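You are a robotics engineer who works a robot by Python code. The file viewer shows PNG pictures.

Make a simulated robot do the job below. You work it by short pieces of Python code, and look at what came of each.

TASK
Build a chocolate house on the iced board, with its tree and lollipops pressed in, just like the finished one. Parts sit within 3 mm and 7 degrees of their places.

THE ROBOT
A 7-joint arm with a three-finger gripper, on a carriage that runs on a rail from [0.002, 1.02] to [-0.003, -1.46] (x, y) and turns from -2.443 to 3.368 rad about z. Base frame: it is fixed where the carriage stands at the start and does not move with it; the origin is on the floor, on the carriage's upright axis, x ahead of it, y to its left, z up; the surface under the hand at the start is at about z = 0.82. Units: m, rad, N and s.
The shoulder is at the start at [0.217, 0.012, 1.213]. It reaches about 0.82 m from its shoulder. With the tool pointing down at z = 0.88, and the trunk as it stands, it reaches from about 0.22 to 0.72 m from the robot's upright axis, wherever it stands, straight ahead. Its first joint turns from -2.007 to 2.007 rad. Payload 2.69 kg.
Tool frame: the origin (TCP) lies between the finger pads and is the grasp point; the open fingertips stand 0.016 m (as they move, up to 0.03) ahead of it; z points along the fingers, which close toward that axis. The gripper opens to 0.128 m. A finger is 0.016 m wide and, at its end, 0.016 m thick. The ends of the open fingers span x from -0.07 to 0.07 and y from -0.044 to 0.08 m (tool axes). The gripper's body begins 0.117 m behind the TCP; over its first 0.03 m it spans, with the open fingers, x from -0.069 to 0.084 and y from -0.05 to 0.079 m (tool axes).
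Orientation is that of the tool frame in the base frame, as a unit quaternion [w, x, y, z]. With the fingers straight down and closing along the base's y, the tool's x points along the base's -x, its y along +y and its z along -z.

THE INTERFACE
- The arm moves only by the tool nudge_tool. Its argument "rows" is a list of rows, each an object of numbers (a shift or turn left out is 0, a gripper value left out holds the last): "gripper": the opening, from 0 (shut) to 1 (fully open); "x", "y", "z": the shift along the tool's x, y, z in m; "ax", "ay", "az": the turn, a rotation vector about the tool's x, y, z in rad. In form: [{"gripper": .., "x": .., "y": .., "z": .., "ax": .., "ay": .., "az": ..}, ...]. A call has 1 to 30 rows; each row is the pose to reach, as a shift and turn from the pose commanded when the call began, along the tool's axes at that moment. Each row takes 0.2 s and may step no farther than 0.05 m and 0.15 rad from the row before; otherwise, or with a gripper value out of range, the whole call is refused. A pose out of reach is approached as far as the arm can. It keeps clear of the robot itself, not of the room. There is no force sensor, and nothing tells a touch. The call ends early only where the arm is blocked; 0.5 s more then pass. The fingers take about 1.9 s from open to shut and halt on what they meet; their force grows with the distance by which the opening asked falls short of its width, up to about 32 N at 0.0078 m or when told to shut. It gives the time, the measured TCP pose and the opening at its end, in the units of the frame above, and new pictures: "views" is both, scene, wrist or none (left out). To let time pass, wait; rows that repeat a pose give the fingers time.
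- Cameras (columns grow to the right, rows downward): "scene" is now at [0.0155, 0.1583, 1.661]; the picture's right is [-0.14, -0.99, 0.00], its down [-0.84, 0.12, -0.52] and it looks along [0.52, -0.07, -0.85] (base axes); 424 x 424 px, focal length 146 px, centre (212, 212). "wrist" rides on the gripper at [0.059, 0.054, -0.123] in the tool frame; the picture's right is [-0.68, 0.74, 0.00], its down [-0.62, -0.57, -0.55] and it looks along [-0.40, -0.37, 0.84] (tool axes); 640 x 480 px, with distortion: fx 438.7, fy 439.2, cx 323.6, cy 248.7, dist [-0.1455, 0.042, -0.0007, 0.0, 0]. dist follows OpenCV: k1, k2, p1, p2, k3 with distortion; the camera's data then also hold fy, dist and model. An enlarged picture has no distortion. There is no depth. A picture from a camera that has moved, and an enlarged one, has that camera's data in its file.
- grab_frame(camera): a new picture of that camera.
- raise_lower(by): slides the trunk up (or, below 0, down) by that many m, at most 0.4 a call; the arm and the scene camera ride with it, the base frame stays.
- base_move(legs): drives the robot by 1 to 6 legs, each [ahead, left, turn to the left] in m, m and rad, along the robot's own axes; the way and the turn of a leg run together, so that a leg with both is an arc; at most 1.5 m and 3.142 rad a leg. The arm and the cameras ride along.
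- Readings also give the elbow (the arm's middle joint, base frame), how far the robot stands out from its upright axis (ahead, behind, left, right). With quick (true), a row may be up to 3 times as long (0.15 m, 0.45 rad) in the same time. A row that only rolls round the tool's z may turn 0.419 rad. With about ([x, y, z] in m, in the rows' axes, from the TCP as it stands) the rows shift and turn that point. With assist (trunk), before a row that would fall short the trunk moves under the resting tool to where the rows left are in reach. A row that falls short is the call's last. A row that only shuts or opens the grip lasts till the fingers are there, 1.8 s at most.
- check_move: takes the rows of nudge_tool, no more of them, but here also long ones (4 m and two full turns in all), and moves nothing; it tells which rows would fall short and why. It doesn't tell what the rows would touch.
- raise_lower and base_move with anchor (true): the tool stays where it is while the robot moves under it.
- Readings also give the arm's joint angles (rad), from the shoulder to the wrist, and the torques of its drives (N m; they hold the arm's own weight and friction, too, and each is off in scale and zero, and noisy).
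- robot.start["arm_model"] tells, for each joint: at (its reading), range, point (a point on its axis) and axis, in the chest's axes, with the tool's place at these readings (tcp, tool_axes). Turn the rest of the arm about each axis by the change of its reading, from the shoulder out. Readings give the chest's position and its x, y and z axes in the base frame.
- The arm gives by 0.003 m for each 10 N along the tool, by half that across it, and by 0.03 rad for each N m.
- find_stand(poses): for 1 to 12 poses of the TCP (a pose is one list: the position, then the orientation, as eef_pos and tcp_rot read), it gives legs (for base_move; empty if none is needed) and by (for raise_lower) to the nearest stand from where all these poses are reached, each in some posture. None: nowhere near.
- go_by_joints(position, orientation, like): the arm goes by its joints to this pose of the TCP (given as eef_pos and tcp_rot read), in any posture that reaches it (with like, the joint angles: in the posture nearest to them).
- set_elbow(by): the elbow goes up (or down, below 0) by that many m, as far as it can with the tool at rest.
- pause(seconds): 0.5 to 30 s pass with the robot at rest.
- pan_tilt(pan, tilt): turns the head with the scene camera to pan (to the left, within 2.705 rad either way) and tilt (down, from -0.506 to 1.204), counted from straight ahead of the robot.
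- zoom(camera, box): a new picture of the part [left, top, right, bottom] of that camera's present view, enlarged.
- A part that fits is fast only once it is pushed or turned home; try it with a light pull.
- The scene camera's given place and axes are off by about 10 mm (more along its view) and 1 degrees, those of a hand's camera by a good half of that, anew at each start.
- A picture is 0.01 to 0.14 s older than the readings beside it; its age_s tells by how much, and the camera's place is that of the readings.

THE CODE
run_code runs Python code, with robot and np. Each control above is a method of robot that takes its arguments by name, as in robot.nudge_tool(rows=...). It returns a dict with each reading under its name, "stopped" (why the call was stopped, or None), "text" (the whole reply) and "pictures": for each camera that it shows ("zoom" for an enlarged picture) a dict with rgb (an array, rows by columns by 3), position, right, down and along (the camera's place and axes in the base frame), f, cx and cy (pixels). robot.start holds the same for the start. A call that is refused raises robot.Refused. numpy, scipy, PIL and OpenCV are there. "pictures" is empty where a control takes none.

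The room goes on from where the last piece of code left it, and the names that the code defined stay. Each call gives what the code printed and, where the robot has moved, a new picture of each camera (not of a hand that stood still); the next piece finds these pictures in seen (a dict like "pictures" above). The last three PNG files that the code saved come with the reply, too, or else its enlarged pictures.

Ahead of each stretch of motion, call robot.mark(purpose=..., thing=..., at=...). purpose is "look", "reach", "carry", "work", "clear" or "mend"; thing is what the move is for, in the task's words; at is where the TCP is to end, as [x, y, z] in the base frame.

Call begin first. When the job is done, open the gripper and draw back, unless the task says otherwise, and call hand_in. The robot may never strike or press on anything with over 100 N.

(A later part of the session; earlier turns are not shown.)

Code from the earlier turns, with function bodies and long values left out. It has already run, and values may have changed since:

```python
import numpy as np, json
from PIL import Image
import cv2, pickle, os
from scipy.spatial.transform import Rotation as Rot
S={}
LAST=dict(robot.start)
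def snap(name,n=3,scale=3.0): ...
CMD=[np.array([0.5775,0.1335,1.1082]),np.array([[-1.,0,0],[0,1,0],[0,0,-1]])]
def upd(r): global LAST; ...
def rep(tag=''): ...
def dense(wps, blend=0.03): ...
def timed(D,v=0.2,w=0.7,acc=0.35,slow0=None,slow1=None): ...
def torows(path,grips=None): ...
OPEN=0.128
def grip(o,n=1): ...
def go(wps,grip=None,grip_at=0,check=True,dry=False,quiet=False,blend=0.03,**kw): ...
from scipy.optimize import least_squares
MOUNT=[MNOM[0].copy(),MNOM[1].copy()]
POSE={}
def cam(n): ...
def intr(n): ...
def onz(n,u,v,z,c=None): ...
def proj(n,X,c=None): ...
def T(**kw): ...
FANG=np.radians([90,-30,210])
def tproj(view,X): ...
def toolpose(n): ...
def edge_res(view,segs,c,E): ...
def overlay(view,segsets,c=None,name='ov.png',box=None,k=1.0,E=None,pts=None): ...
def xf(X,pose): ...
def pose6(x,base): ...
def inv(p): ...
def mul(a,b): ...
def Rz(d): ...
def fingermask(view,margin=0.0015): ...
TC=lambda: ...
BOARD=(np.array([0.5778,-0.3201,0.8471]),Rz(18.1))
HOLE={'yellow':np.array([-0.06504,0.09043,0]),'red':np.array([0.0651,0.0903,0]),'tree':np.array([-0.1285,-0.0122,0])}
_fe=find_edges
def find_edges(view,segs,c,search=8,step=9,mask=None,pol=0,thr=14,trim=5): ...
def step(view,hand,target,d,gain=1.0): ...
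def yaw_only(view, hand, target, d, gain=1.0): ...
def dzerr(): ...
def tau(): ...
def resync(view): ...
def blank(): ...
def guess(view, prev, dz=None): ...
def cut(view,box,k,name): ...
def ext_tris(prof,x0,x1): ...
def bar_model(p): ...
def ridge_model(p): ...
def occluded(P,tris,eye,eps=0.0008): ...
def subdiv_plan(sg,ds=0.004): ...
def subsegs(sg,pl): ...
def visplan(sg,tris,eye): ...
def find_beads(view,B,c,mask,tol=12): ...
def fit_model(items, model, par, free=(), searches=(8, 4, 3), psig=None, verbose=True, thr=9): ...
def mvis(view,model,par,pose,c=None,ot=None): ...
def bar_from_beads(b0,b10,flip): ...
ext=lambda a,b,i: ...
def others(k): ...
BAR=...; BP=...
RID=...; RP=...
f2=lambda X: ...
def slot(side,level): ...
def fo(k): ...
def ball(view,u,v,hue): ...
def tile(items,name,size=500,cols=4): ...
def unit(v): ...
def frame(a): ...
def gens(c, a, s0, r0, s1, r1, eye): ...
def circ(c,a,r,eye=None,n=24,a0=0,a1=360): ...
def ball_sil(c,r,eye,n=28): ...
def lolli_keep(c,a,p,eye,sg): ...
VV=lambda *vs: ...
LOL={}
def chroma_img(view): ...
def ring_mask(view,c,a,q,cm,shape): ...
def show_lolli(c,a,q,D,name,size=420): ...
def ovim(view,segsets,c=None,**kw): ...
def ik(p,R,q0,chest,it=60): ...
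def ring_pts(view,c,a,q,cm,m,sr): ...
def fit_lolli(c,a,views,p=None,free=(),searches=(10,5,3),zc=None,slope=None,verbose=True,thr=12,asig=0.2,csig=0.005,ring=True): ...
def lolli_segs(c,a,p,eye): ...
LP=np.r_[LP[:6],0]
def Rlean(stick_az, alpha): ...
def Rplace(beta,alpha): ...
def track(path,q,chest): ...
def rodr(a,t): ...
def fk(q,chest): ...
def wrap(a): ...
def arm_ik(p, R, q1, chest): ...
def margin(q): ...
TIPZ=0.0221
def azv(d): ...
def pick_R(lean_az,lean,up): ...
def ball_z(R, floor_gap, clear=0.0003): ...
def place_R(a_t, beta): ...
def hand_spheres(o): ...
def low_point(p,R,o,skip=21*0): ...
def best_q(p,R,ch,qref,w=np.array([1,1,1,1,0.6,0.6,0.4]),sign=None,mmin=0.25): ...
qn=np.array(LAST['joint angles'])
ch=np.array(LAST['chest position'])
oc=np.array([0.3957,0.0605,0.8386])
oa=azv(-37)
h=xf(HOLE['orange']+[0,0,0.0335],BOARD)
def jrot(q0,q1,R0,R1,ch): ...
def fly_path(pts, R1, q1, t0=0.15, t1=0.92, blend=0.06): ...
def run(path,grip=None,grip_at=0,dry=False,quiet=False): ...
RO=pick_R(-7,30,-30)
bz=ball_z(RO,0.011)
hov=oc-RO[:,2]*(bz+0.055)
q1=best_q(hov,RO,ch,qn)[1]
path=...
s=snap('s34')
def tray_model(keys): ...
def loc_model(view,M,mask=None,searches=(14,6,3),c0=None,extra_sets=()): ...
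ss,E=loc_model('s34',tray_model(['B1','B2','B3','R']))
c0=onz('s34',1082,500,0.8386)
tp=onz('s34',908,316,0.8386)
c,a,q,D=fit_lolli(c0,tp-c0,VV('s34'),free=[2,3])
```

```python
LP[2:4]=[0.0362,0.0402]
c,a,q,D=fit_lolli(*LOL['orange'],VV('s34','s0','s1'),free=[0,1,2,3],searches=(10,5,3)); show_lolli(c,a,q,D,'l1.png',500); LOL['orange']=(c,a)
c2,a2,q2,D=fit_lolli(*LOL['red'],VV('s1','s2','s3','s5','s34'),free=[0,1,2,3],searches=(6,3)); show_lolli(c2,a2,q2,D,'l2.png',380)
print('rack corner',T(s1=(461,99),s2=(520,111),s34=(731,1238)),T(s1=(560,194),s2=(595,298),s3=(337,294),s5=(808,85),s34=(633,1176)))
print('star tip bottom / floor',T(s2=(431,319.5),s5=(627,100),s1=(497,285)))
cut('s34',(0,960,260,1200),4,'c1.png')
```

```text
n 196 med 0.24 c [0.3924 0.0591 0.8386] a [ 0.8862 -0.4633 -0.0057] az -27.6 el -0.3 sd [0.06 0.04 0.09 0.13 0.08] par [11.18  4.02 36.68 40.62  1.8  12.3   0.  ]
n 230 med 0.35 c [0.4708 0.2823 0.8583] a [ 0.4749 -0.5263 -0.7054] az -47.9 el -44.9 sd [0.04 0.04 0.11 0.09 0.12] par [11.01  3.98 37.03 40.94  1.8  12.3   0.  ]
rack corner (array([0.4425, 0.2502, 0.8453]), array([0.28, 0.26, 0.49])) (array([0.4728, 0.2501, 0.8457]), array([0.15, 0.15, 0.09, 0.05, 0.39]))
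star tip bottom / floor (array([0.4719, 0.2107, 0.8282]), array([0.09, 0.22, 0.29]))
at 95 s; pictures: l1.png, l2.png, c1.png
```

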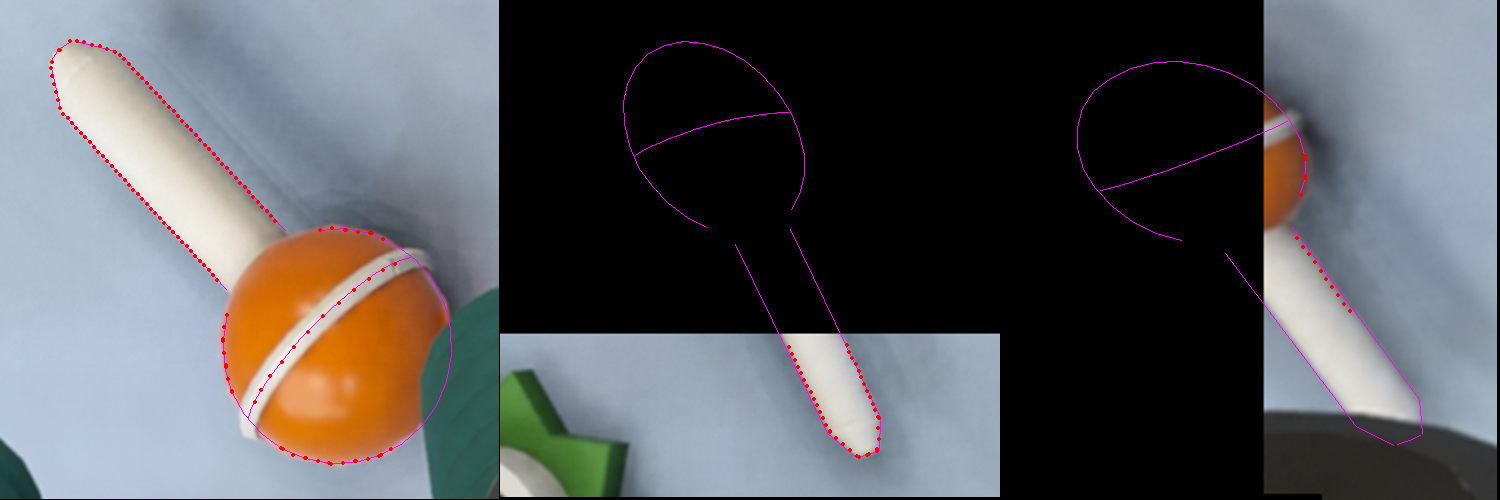

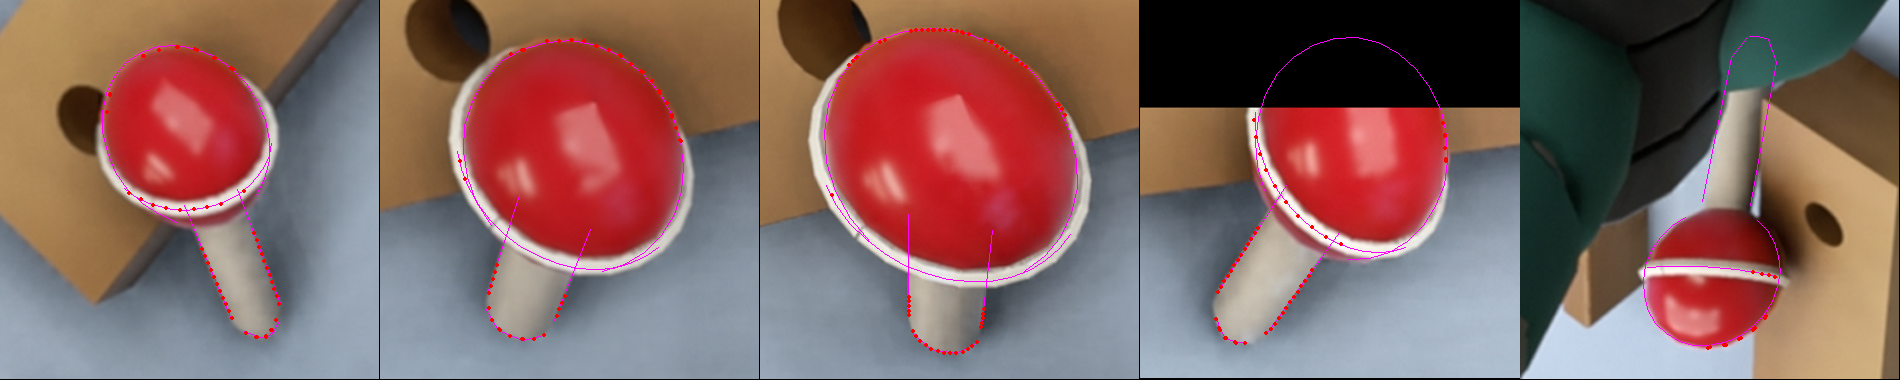

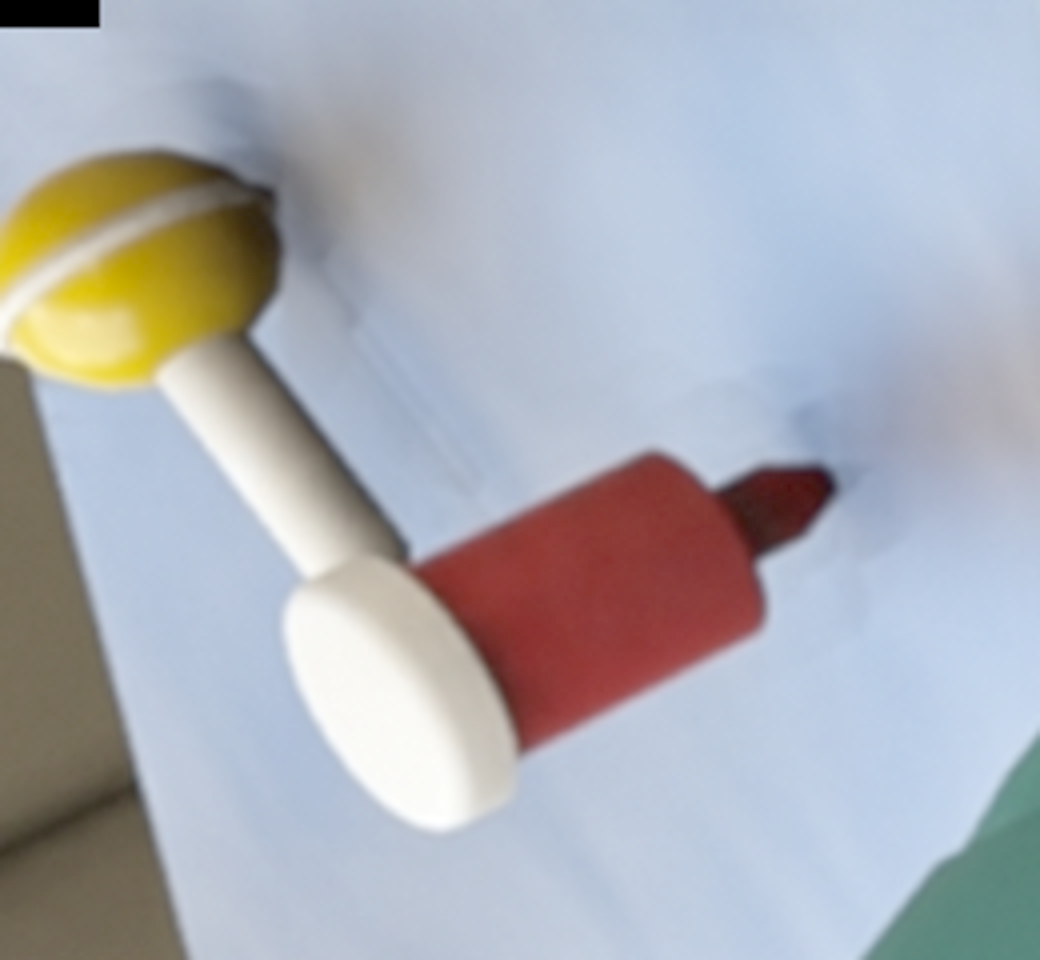

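```python
from scipy.optimize import minimize
def cyl_near(P,h,r=0.011):
    if h==0: return P/np.linalg.norm(P,axis=-1,keepdims=True)*r
    Q=P.copy(); Q[...,0]=np.clip(P[...,0],-h,h); rad=np.hypot(P[...,1],P[...,2]); k=np.minimum(1,r/np.maximum(rad,1e-9)); Q[...,1]*=k; Q[...,2]*=k; return Q
def contacts(R,cen,Rr,h):
    out=[]; t=np.linspace(0,0.03,61)
    for a in FANG:
        P=cen+R@np.array([np.cos(a),np.sin(a),0])*Rr-t[:,None]*R[:,2]; Q=cyl_near(P,h); d=np.linalg.norm(P-Q,axis=1); i=d.argmin()
        st=P.copy(); st[:,0]=np.clip(P[:,0],0,0.04); st[:,1:]=0
        out.append((d[i]-0.008,Q[i],(Q[i]-P[i])/d[i],np.linalg.norm(P-st,axis=1).min()-0.012))
    return out
def grasp_eval(lean,dl,up_,h,clear=0.0004,upper='finger'):
    R=pick_R(dl,lean,up_); low=min((R@np.array([np.cos(a),np.sin(a),0]))[2] for a in FANG)
    f=lambda x:(np.array([x[0],x[1],max(-0.003+clear-low*x[2],-0.004)]),x[2])
    s=least_squares(lambda x:[c[0] for c in contacts(R,*f(x),h)],[0,0,0.019],x_scale=1e-3); cen,Rr=f(s.x); C=contacts(R,cen,Rr,h)
    P=np.array([c[1] for c in C]); N=np.array([c[2] for c in C])
    def ang(w):
        e=np.exp(np.r_[w,0]); F=(e@P)/e.sum()-P; F/=np.linalg.norm(F,axis=1)[:,None]; return np.degrees(np.arccos((F*N).sum(1))).max()
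    m=minimize(ang,[0,0],method='Nelder-Mead'); at=R.T@np.array([1.,0,0])
    return dict(alpha=round(np.degrees(np.arccos(at[2]))),phi=round(np.degrees(np.arctan2(at[1],at[0]))%360),fric=round(m.fun,1),open=round((Rr-0.008)*2e3,1),cen=np.round(cen*1e3,1),stick=round(min(c[3] for c in C)*1e3,1))
for nm,(lean,dl,up_) in {'asym30':(30,30,-30),'asym30 d40':(30,40,-30),'asym25 d45':(25,45,-30),'asym20':(20,30,-30),'asym30 d60':(30,60,-30),'sym10':(10,0,30),'sym15':(15,0,30),'sym20':(20,0,30),'sym25':(25,0,30),'mix':(22,25,0)}.items():
    for h in(0,0.007,0.009): print(nm,h,grasp_eval(lean,dl,up_,h))
```

```text
asym30 0 {'alpha': 64, 'phi': 4, 'fric': np.float64(7.4), 'open': np.float64(21.7), 'cen': array([-1.1, -0.6,  2.1]), 'stick': np.float64(1.8)}
asym30 0.007 {'alpha': 64, 'phi': 4, 'fric': np.float64(43.3), 'open': np.float64(22.0), 'cen': array([ 0.4, -0.4,  2.2]), 'stick': np.float64(2.0)}
asym30 0.009 {'alpha': 64, 'phi': 4, 'fric': np.float64(28.5), 'open': np.float64(25.1), 'cen': array([-0.3,  1. ,  2.5]), 'stick': np.float64(4.2)}
asym30 d40 0 {'alpha': 67, 'phi': 14, 'fric': np.float64(7.4), 'open': np.float64(21.7), 'cen': array([-0.9, -0.8,  2.1]), 'stick': np.float64(3.1)}
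asym30 d40 0.007 {'alpha': 67, 'phi': 14, 'fric': np.float64(35.7), 'open': np.float64(21.6), 'cen': array([ 1.7, -1.1,  2.1]), 'stick': np.float64(2.8)}
asym30 d40 0.009 {'alpha': 67, 'phi': 14, 'fric': np.float64(29.4), 'open': np.float64(24.4), 'cen': array([0.9, 0.2, 2.4]), 'stick': np.float64(5.0)}
asym25 d45 0 {'alpha': 73, 'phi': 18, 'fric': np.float64(4.7), 'open': np.float64(21.9), 'cen': array([-0.5, -0.5,  1.4]), 'stick': np.float64(3.0)}
asym25 d45 0.007 {'alpha': 73, 'phi': 18, 'fric': np.float64(30.2), 'open': np.float64(21.5), 'cen': array([ 2.5, -1.3,  1.4]), 'stick': np.float64(2.2)}
asym25 d45 0.009 {'alpha': 73, 'phi': 18, 'fric': np.float64(23.3), 'open': np.float64(24.4), 'cen': array([1.8, 0. , 1.7]), 'stick': np.float64(4.5)}
asym20 0 {'alpha': 73, 'phi': 2, 'fric': np.float64(2.1), 'open': np.float64(22.0), 'cen': array([-0.2, -0.1,  0.6]), 'stick': np.float64(-0.7)}
asym20 0.007 {'alpha': 73, 'phi': 2, 'fric': np.float64(41.7), 'open': np.float64(21.4), 'cen': array([ 0.7, -0.4,  0.6]), 'stick': np.float64(-1.1)}
asym20 0.009 {'alpha': 73, 'phi': 2, 'fric': np.float64(27.0), 'open': np.float64(24.9), 'cen': array([0.2, 1.3, 0.9]), 'stick': np.float64(1.5)}
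asym30 d60 0 {'alpha': 76, 'phi': 33, 'fric': np.float64(7.4), 'open': np.float64(21.7), 'cen': array([-0.6, -1.1,  2.1]), 'stick': np.float64(4.5)}
asym30 d60 0.007 {'alpha': 76, 'phi': 33, 'fric': np.float64(22.0), 'open': np.float64(21.6), 'cen': array([ 3.2, -0.6,  2.1]), 'stick': np.float64(3.2)}
asym30 d60 0.009 {'alpha': 76, 'phi': 33, 'fric': np.float64(17.0), 'open': np.float64(24.4), 'cen': array([ 2.5, -1.3,  2.4]), 'stick': np.float64(5.2)}
sym10 0 {'alpha': 80, 'phi': 30, 'fric': np.float64(2.1), 'open': np.float64(22.0), 'cen': array([-0.1, -0. ,  0.7]), 'stick': np.float64(4.6)}
sym10 0.007 {'alpha': 80, 'phi': 30, 'fric': np.float64(17.7), 'open': np.float64(21.7), 'cen': array([ 3.6, -0. ,  0.7]), 'stick': np.float64(3.2)}
sym10 0.009 {'alpha': 80, 'phi': 30, 'fric': np.float64(13.3), 'open': np.float64(24.8), 'cen': array([ 3.1, -0. ,  0.9]), 'stick': np.float64(5.2)}
sym15 0 {'alpha': 75, 'phi': 30, 'fric': np.float64(7.1), 'open': np.float64(21.7), 'cen': array([-0.6,  0. ,  2.3]), 'stick': np.float64(5.0)}
sym15 0.007 {'alpha': 75, 'phi': 30, 'fric': np.float64(22.0), 'open': np.float64(21.7), 'cen': array([3.2, 0. , 2.3]), 'stick': np.float64(3.2)}
sym15 0.009 {'alpha': 75, 'phi': 30, 'fric': np.float64(17.7), 'open': np.float64(24.5), 'cen': array([2.5, 0. , 2.6]), 'stick': np.float64(5.2)}
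sym20 0 {'alpha': 70, 'phi': 30, 'fric': np.float64(12.1), 'open': np.float64(21.2), 'cen': array([-1.4,  0. ,  3.8]), 'stick': np.float64(5.5)}
sym20 0.007 {'alpha': 70, 'phi': 30, 'fric': np.float64(26.4), 'open': np.float64(21.5), 'cen': array([2.6, 0. , 3.8]), 'stick': np.float64(3.2)}
sym20 0.009 {'alpha': 70, 'phi': 30, 'fric': np.float64(21.4), 'open': np.float64(23.6), 'cen': array([ 1.6, -0. ,  4.2]), 'stick': np.float64(5.2)}
sym25 0 {'alpha': 65, 'phi': 30, 'fric': np.float64(17.1), 'open': np.float64(20.3), 'cen': array([-2.4,  0. ,  5.1]), 'stick': np.float64(6.1)}
sym25 0.007 {'alpha': 65, 'phi': 30, 'fric': np.float64(29.9), 'open': np.float64(20.9), 'cen': array([ 1.7, -0. ,  5.2]), 'stick': np.float64(3.2)}
sym25 0.009 {'alpha': 65, 'phi': 30, 'fric': np.float64(27.0), 'open': np.float64(22.1), 'cen': array([ 0.2, -0. ,  5.4]), 'stick': np.float64(5.2)}
mix 0 {'alpha': 70, 'phi': 27, 'fric': np.float64(11.3), 'open': np.float64(21.3), 'cen': array([-1.3, -0.6,  3.4]), 'stick': np.float64(5.1)}
mix 0.007 {'alpha': 70, 'phi': 27, 'fric': np.float64(26.7), 'open': np.float64(21.5), 'cen': array([ 2.6, -0.8,  3.5]), 'stick': np.float64(3.3)}
mix 0.009 {'alpha': 70, 'phi': 27, 'fric': np.float64(21.7), 'open': np.float64(23.8), 'cen': array([ 1.7, -0.5,  3.9]), 'stick': np.float64(5.3)}
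at 95 s; pictures: none, as the robot has not moved
```

```python
def sym_grasp(c,az,lean=12,phi=270,fwd=0.002,clear=0.0004,floor=0.011):
    R=pick_R(az,lean,phi); l=np.radians(lean)
    cen=np.array(c)+azv(az)*fwd; cen[2]+=0.008+clear-floor+0.019*np.sin(l)
    return cen-R[:,2]*TIPZ,R
oc,oa=LOL['orange']; az=np.degrees(np.arctan2(oa[1],oa[0])); qn=np.array(LAST['joint angles'])
h=xf(HOLE['orange']+[0,0,0.0335],BOARD)
for phi in(270,150):
    p,R=sym_grasp(oc,az,phi=phi); at=R.T@oa; ct=R.T@(oc-p); b1=best_q(p,R,ch,qn,sign=1); print(phi,ct,at,np.round(b1[1],2))
    for beta in(100,110,125):
        R2=place_R(at,beta); p2=h-R2@ct; b=best_q(p2,R2,ch,b1[1],sign=1); print('  ',beta,np.round(b[1],2),low_point(p2,R2,0.034))
    S['sim']=dict(S['s34']); S['sim']['opening']=0.022; m=fingermask('sim',0)
    print('  stick hidden:',[int(m[tuple(tproj('sim',ct+at*s).astype(int)[::-1])]) for s in np.arange(0.012,0.056,0.004)])
S.pop('sim');
```

```text
270 [-0.      0.0022  0.023 ] [-0.     -0.9769  0.2135] [-0.4  -0.84  1.14  1.48 -0.56  0.68  0.3 ]
   100 [-0.6  -0.4   1.65  1.47 -1.23  1.64 -2.08] (np.float64(0.858), np.float64(0.855), array([ 0.39, -0.15]))
   110 [-0.6  -0.52  1.64  1.64 -1.26  1.5  -1.91] (np.float64(0.858), np.float64(0.855), array([ 0.36, -0.16]))
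   125 [-0.6  -0.73  1.66  1.85 -1.33  1.32 -1.63] (np.float64(0.858), np.float64(0.855), array([ 0.32, -0.18]))
  stick hidden: [0, 0, 0, 1, 1, 1, 1, 1, 1, 1, 1]
150 [ 0.0019 -0.0011  0.023 ] [-0.8461  0.4885  0.2135] [-0.4  -0.84  1.14  1.48 -0.56  0.68  2.4 ]
   100 [-0.6  -0.4   1.65  1.47 -1.23  1.64  0.02] (np.float64(0.858), np.float64(0.829), array([ 0.38, -0.12]))
   110 [-0.6  -0.52  1.64  1.64 -1.26  1.5   0.19] (np.float64(0.858), np.float64(0.829), array([ 0.35, -0.13]))
   125 [-0.6  -0.73  1.66  1.85 -1.33  1.32  0.46] (np.float64(0.858), np.float64(0.829), array([ 0.3 , -0.16]))
  stick hidden: [1, 1, 1, 1, 1, 1, 1, 1, 1, 1, 0]
at 95 s; pictures: none, as the robot has not moved
```

```python
resync('s34')
gp=sym_grasp(oc,az); q1=best_q(*gp,ch,qn,sign=1)[1]
pre=gp[0]-gp[1][:,2]*0.03
path=timed(fly_path([np.r_[pre,0.015],gp[0]+[0,0,0.0012]],gp[1],q1,t0=0,t1=0.6),v=0.12,slow1=(0.015,0.03))
run(path,dry=True); run(path)
s=snap('s35')
ss,E=loc_model('s35',tray_model(['B1','B2','B3','R']),searches=(25,10,4))
c,a,q,D=fit_lolli(oc,oa,VV('s35'),zc=0.8386,searches=(14,6,3)); show_lolli(c,a,q,D,'l1.png',600)
g2=sym_grasp(c,np.degrees(np.arctan2(a[1],a[0]))); t=toolpose('s35'); print('off mm',(t[0]-g2[0])*1e3,np.degrees(Rot.from_matrix(t[1]@g2[1].T).as_rotvec()))
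overlay('s35',[ss],E=E,name='ov.png',k=0.6)
```

```text
15 rows; every row is in reach | my ik err 0.0 end q [-0.32 -0.94  1.16  1.41 -0.54  0.73  0.28] min|q6| 0.73 margin 0.89 max step [0.02 0.02 0.02 0.03 0.06 0.02 0.08]
run t 98.5 eef [0.3901 0.0615 0.8618] eef-cmd mm [-0.   1.2 -1. ] rot deg [-0.38 -0.61  0.02] open 0.0355 stopped None
   q [-0.311, -0.939, 1.168, 1.415, -0.567, 0.735, 0.304] tau [0.48, -0.08, -15.05, -3.46, -0.18, 0.0, 0.01] base [-0.0014, -0.3762, 0.017] chest [-0.0013, -0.3736, 1.2332]
loc n 150 beads 12 med 0.6 inl 0.86 tool [0.3902 0.0614 0.8618] -cmd [ 0.06  1.1  -0.97] deg [ 0.06 -0.79  0.03] vs readings [-0.8 -0.1  0.4] sd [0.21 0.1  0.23]
n 132 med 0.28 c [0.393  0.0594 0.8383] a [ 0.8802 -0.4745  0.0102] az -28.3 el 0.6 sd [0.13 0.05 0.16 0.18 0.14] 
off mm [-0.4767  0.6968  0.5321] [ 0.0552 -0.7876  0.7544]
at 98 s; pictures: scene, wrist, l1.png, ov.png
```

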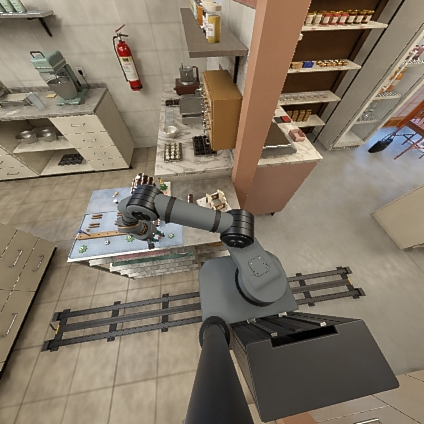

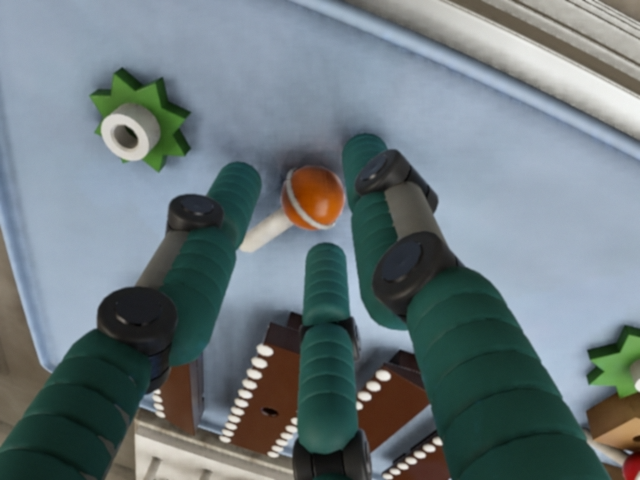

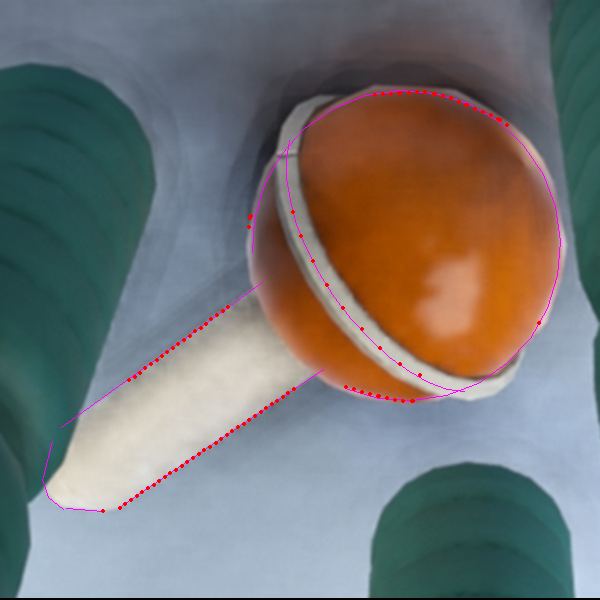

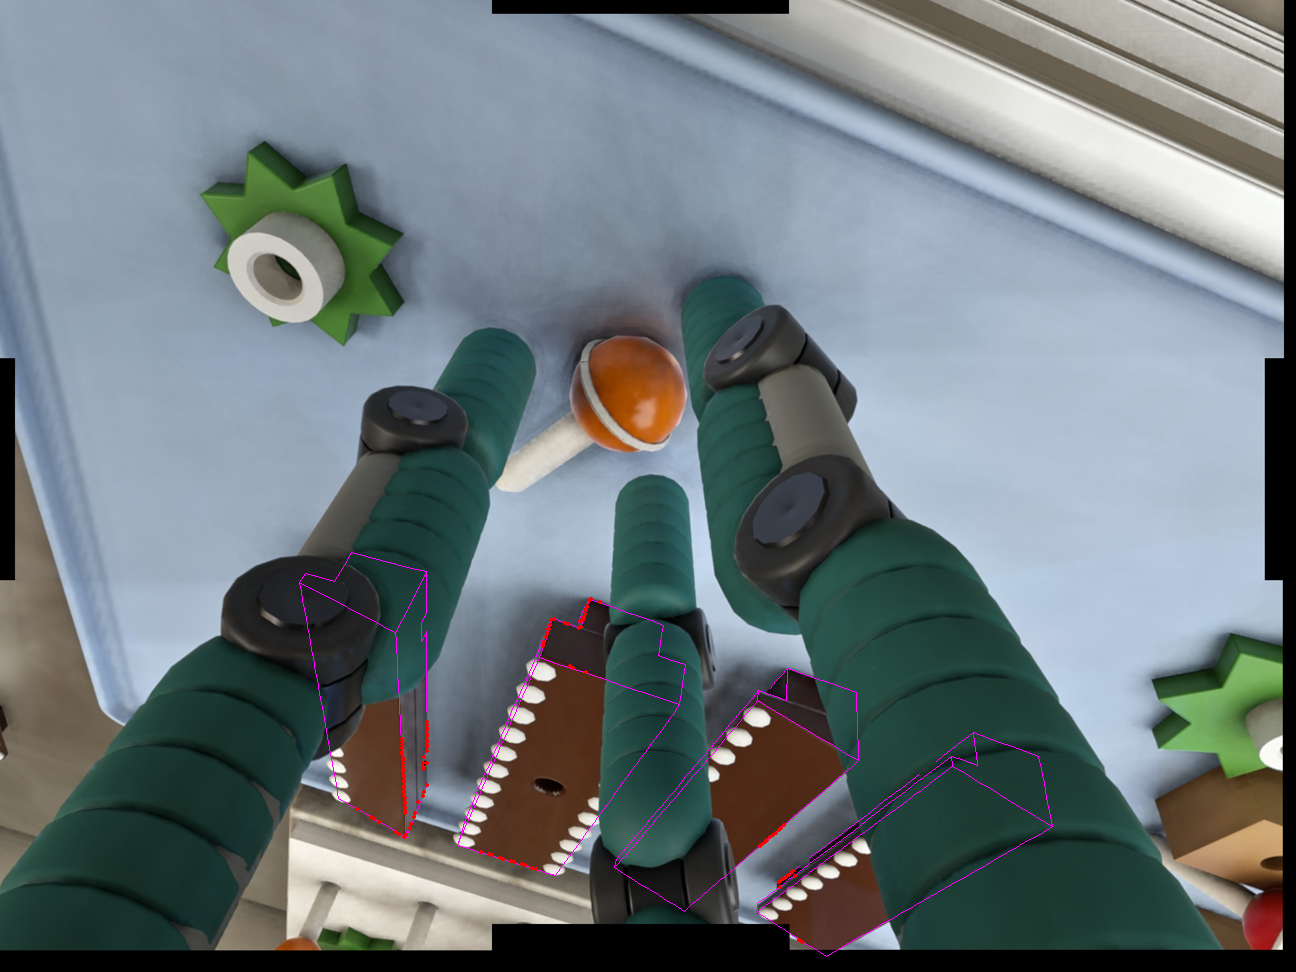

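```python
TIPZ=0.0215
go([(CMD[0]+[0.0003,-0.0004,-0.0008],CMD[1])],v=0.01,grip=0.028,quiet=True)
grip(0.0145)
s=snap('s36')
tp=toolpose('s35'); ct=tp[1].T@(c-tp[0]); at=tp[1].T@a
ct,at,q,D=fit_lolli(ct,at,{'s36':(TC(),fingermask('s36',0.0005))},searches=(24,12,5,3)); show_lolli(ct,at,q,D,'l1.png',700)
print('alpha',np.degrees(np.arccos(at[2])))
```

```text
grip t 99.8 eef [0.3909 0.061  0.8596] eef-cmd mm [ 0.5  1.1 -2.4] rot deg [-0.32 -0.71  0.03] open 0.0243 stopped None
   q [-0.307, -0.942, 1.169, 1.419, -0.569, 0.73, 0.309] tau [0.35, 0.24, -14.68, -3.77, -0.21, 0.15, -0.05] base [-0.0014, -0.3762, 0.017] chest [-0.0013, -0.3737, 1.2332]
n 22 med 0.96 c [-0.0051 -0.0013  0.0315] a [-0.1492 -0.7505  0.6438] az -101.2 el 40.1 sd [0.5  0.49 1.33 1.8  2.07] 
alpha 49.92758640052606
at 100 s; pictures: scene, wrist, l1.png
```

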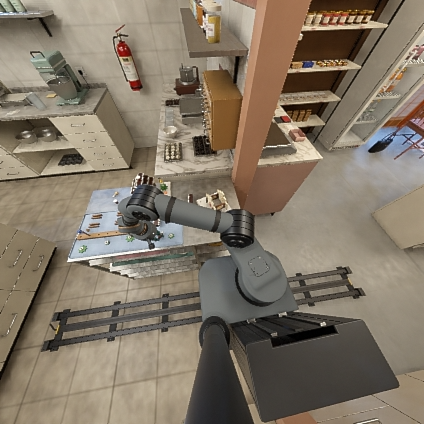

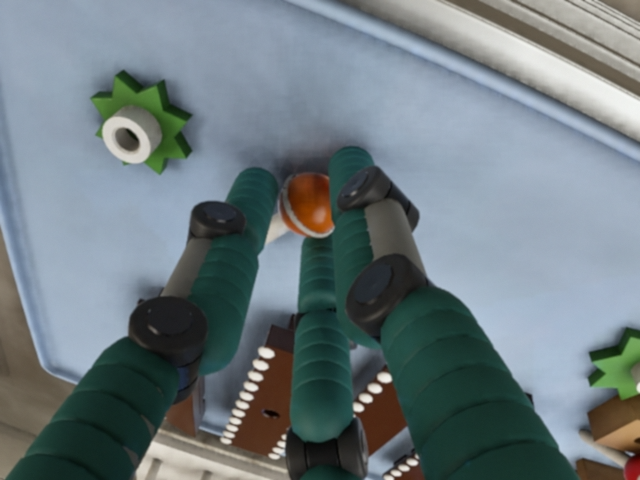

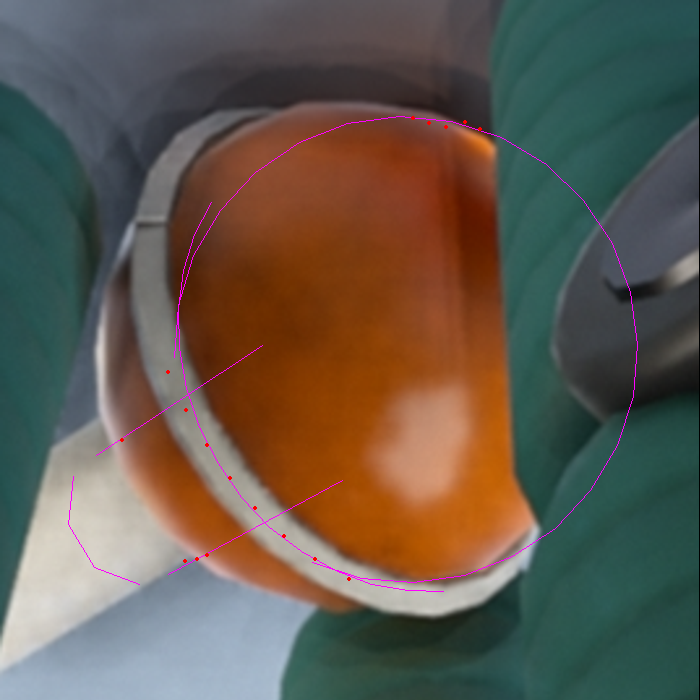

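```python
import os
cut('s36',(0,0,2160,1620),0.6,'a.png')
```

```text
at 100 s; pictures: a.png
```

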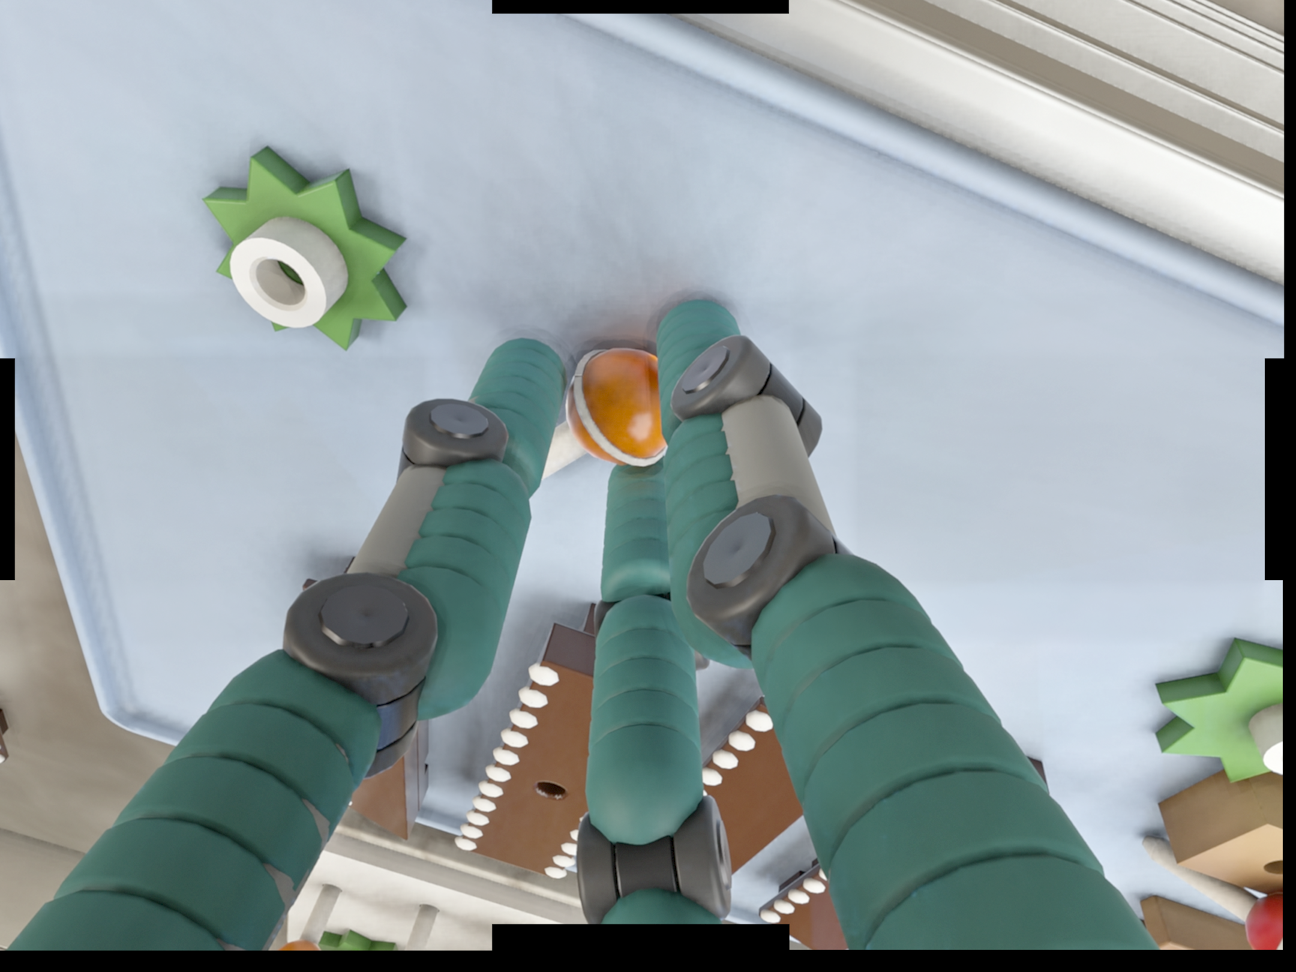

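```python
print(c,a)
t36=toolpose('s36'); print(t36)
ct0=xf(np.array(c),inv(t36)); at0=t36[1].T@np.array(a); print(ct0,at0)
tile([('s35',1030,690,200),('s36',1030,690,200)],'a.png',size=800,cols=2)
print(S['s35']['opening'],S['s36']['opening'])
```

```text
[0.393  0.0594 0.8383] [ 0.8802 -0.4745  0.0102]
(array([0.3911, 0.0609, 0.8603]), array([[-0.4634, -0.8639,  0.1973],
       [-0.8861,  0.4522, -0.1015],
       [-0.0015, -0.2218, -0.9751]]))
[0.0005 0.0026 0.0219] [ 0.0125 -0.9772  0.2119]
0.0355 0.0243
at 100 s; pictures: a.png
```

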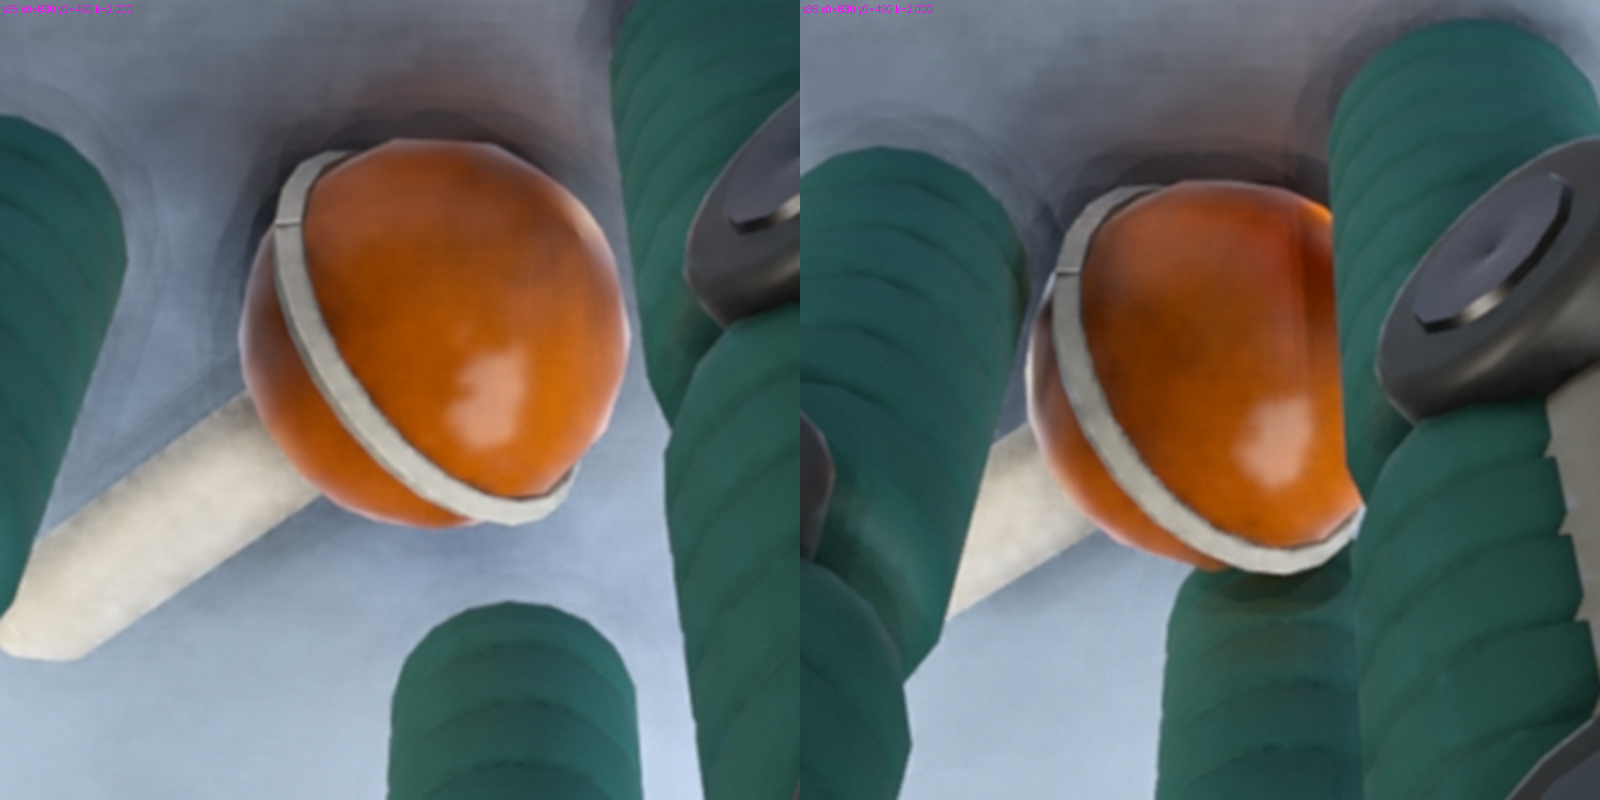

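```python
def shift_px(view,ct,du,dv):
    f=intr(view)[0]; Y=(ct-MOUNT[0])@MOUNT[1]; Y=Y+np.array([du,dv,0])*Y[2]/f; return MOUNT[0]+MOUNT[1]@Y
c35,a35,q,D=fit_lolli(ct0,at0,{'s35':(TC(),fingermask('s35',0.0005))},searches=(8,5,3),asig=0.05,csig=0.002)
show_lolli(c35,a35,q,D,'b.png',700)
ci=shift_px('s36',c35,-5,21)
ct,at,q,D=fit_lolli(ci,a35,{'s36':(TC(),fingermask('s36',0.0003))},searches=(5,3,3),asig=0.05,csig=0.002)
show_lolli(ct,at,q,D,'a.png',700)
print(xf(ct,t36),t36[1]@at)
```

```text
n 112 med 0.2 c [0.0004 0.0017 0.0242] a [ 0.0128 -0.9781  0.2076] az -89.3 el 12.0 sd [0.09 0.1  0.25 0.11 0.11] 
n 56 med 0.2 c [-0.0006 -0.0004  0.0233] a [-0.0017 -0.9445  0.3285] az -90.1 el 19.2 sd [0.13 0.18 0.42 0.23 0.28] 
[0.3963 0.0589 0.8377] [ 0.8816 -0.4589 -0.1108]
at 100 s; pictures: b.png, a.png
```

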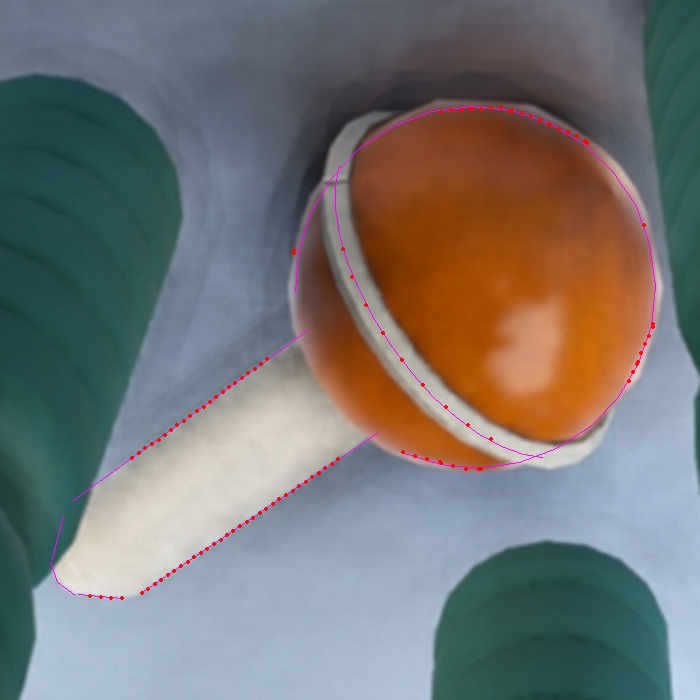

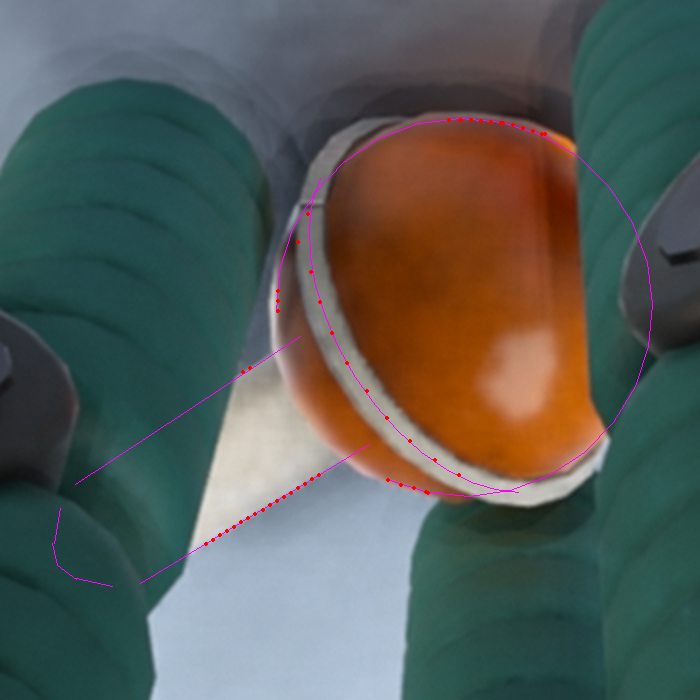

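```python
def lol2(c,a,p,eye,n=48):
    rb,rs,Ls,Lt,rt,Rt,tt,ro=p
    w=eye-c; e1=unit(w-(w@a)*a); e2=np.cross(a,e1); t=np.radians(np.linspace(-120,120,41))
    er=np.cos(t)[:,None]*e1+np.sin(t)[:,None]*e2; P=c+a*ro+Rt*er; Tg=np.cross(a,er); V=eye-P; V/=np.linalg.norm(V,axis=1)[:,None]
    N=np.cross(Tg,V); N/=np.linalg.norm(N,axis=1)[:,None]; belt=[]
    for sg in(1,-1):
        Q=P+sg*tt*N; d=np.linalg.norm(Q-c,axis=1); ins=d<rb
        rr=(rb**2+Rt**2-tt**2)/(2*Rt); ww=np.sqrt(max(rb**2-rr**2,1e-9)); Q2=c+a*ro+rr*er+np.sign((Q-P)@a)[:,None]*ww*a
        Q=np.where(ins[:,None],Q2,Q); belt+=list(np.stack([Q[:-1],Q[1:]],1))
    st=[]
    for s0,s1 in zip(np.linspace(0.011,Ls,9)[:-1],np.linspace(0.011,Ls,9)[1:]): st+=gens(c,a,s0,rs,s1,rs,eye)
    return np.array(ball_sil(c,rb,eye,n)+belt+st+gens(c,a,Ls,rs,Lt,rt,eye)+circ(c+a*Lt,a,rt,eye,2,*((-50,50) if (eye-c-a*Lt)@a<0 else (130,230))))
def lol2_vis(c,a,p,eye,n=48):
    sg=lol2(c,a,p,eye,n); M=sg.mean(1); rb=p[0]; d=M-eye; L=np.linalg.norm(d,axis=1); d/=L[:,None]
    tc=(c-eye)@d.T; h=np.linalg.norm(eye+d*tc[:,None]-c,axis=1)
    kp=np.ones(len(sg),bool); ball=np.arange(len(sg))<n; belt=(~ball)&(np.arange(len(sg))<n+80)
    kp&=~((~ball)&(h<rb+0.0004)&(L>tc-0.001))
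    kp&=~(ball&(np.abs((M-c)@a-p[7])<0.0028))
    kp&=~((~ball)&(~belt)&(h<rb+0.0008)&(L>tc-0.008))
    return kp
LP2=np.array([0.0112,0.004,0.0362,0.0402,0.0018,0.0112,0.0010,0.0])
def fit_lol2(c,a,views,p=None,free=(),searches=(5,3,2),asig=0.1,csig=0.003,zc=None,thr=10,verbose=True,wts=None):
    p0=np.array(LP2 if p is None else p); free=list(free); c0=np.array(c,float); a0=unit(a); e1,e2=frame(a0); x=np.zeros(5+len(free))
    def get(x):
        q=p0.copy(); q[free]+=x[5:]; return c0+x[:3],unit(a0+e1*x[3]*25+e2*x[4]*25),q
    for sr in searches:
        c,a,q=get(x); D=[]
        for v,(cm,m) in views.items():
            k=np.nonzero(lol2_vis(c,a,q,cm[0]))[0]; sg=lol2(c,a,q,cm[0])[k]
            D.append((v,cm,k,_fe(v,sg,cm,sr,6,m,0,thr,0.3)))
        def res(x):
            c,a,q=get(x); r=[edge_res(v,lol2(c,a,q,cm[0])[k],cm,E)*(wts or {}).get(v,1) for v,cm,k,E in D if len(E)]
            r.append(np.r_[x[:3]/csig,x[3:5]*25/asig,x[5:]/0.001])
            if zc is not None: r.append([(c[2]-zc)/0.001]*20)
            return np.concatenate(r)
        sol=least_squares(res,x,loss='cauchy',f_scale=2 if sr>4 else 0.9,x_scale=0.001); x=sol.x
    c,a,q=get(x); sd=np.sqrt(np.diag(np.linalg.inv(sol.jac.T@sol.jac)))
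    if verbose: print('n',len(sol.fun),'med',np.median(np.abs(sol.fun)).round(2),'c',np.round(c*1e3,2),'a',a,'az',np.degrees(np.arctan2(a[1],a[0])).round(1),'el',np.degrees(np.arcsin(a[2])).round(1),'tip',np.round((c+a*q[3])*1e3,2),'sd',np.round(sd[:5]*1e3,2),('par '+str(np.round(q*1e3,2))) if free else '')
    return c,a,q,D
def show2(c,a,q,D,name,size=700):
    out=Image.new('RGB',(size*len(D),size))
    for i,(v,cm,k,E) in enumerate(D):
        sg=lol2(c,a,q,cm[0])[k]; uv=proj(v,sg,cm).reshape(-1,2); m=(uv.min(0)+uv.max(0))/2; hh=(uv.max(0)-uv.min(0)).max()/2+15
        out.paste(ovim(v,[sg],cm,box=tuple(int(t) for t in(m[0]-hh,m[1]-hh,m[0]+hh,m[1]+hh)),k=size/2/hh,E=E),(i*size,0))
    out.save(name)
c5,a5,q,D=fit_lol2(c35+[0,0,-0.0015],a35,{'s35':(TC(),fingermask('s35',0.0005))},free=(0,2,3,5,6,7),searches=(6,4,3,2))
show2(c5,a5,q,D,'b.png',900); t35=toolpose('s35'); print(xf(c5,t35),t35[1]@a5)
```

```text
n 220 med 0.36 c [ 0.58  1.9  23.94] a [ 0.0051 -0.9754  0.2206] az -89.7 el 12.7 tip [  0.79 -37.82  32.93] sd [0.27 0.29 0.8  0.25 0.3 ] par [11.49  4.   36.64 40.73  1.8  11.53  1.    0.1 ]
[0.393  0.0594 0.838 ] [ 0.8841 -0.4673 -0.0013]
at 100 s; pictures: b.png
```

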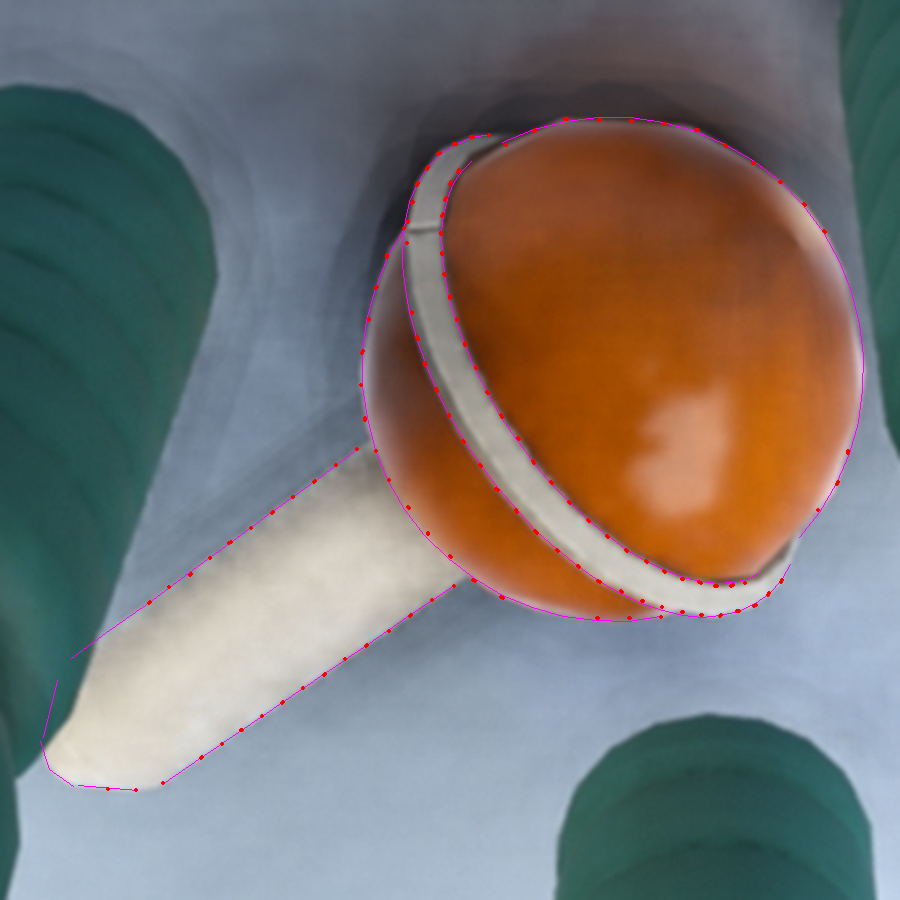

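```python
LP2=q.copy(); LP2[7]=0.0001
ci=shift_px('s36',c5,-5,21)
for a_init in (a5,at):
    ct,at_,q,D=fit_lol2(ci,a_init,{'s36':(TC(),fingermask('s36',0.0))},searches=(6,4,3,2))
at=at_
show2(ct,at,q,D,'a.png',900); print(xf(ct,t36),t36[1]@at)
```

```text
n 87 med 0.57 c [-1.01 -1.14 25.56] a [ 0.0226 -0.9867  0.1609] az -88.7 el 9.3 tip [ -0.09 -41.33  32.12] sd [0.16 0.25 0.56 0.43 0.27] 
n 145 med 0.48 c [-0.65 -0.45 23.78] a [-0.0125 -0.94    0.341 ] az -90.8 el 19.9 tip [ -1.16 -38.73  37.67] sd [0.12 0.15 0.4  0.21 0.2 ] 
[0.3965 0.0589 0.8372] [ 0.8851 -0.4485 -0.1239]
at 100 s; pictures: a.png
```

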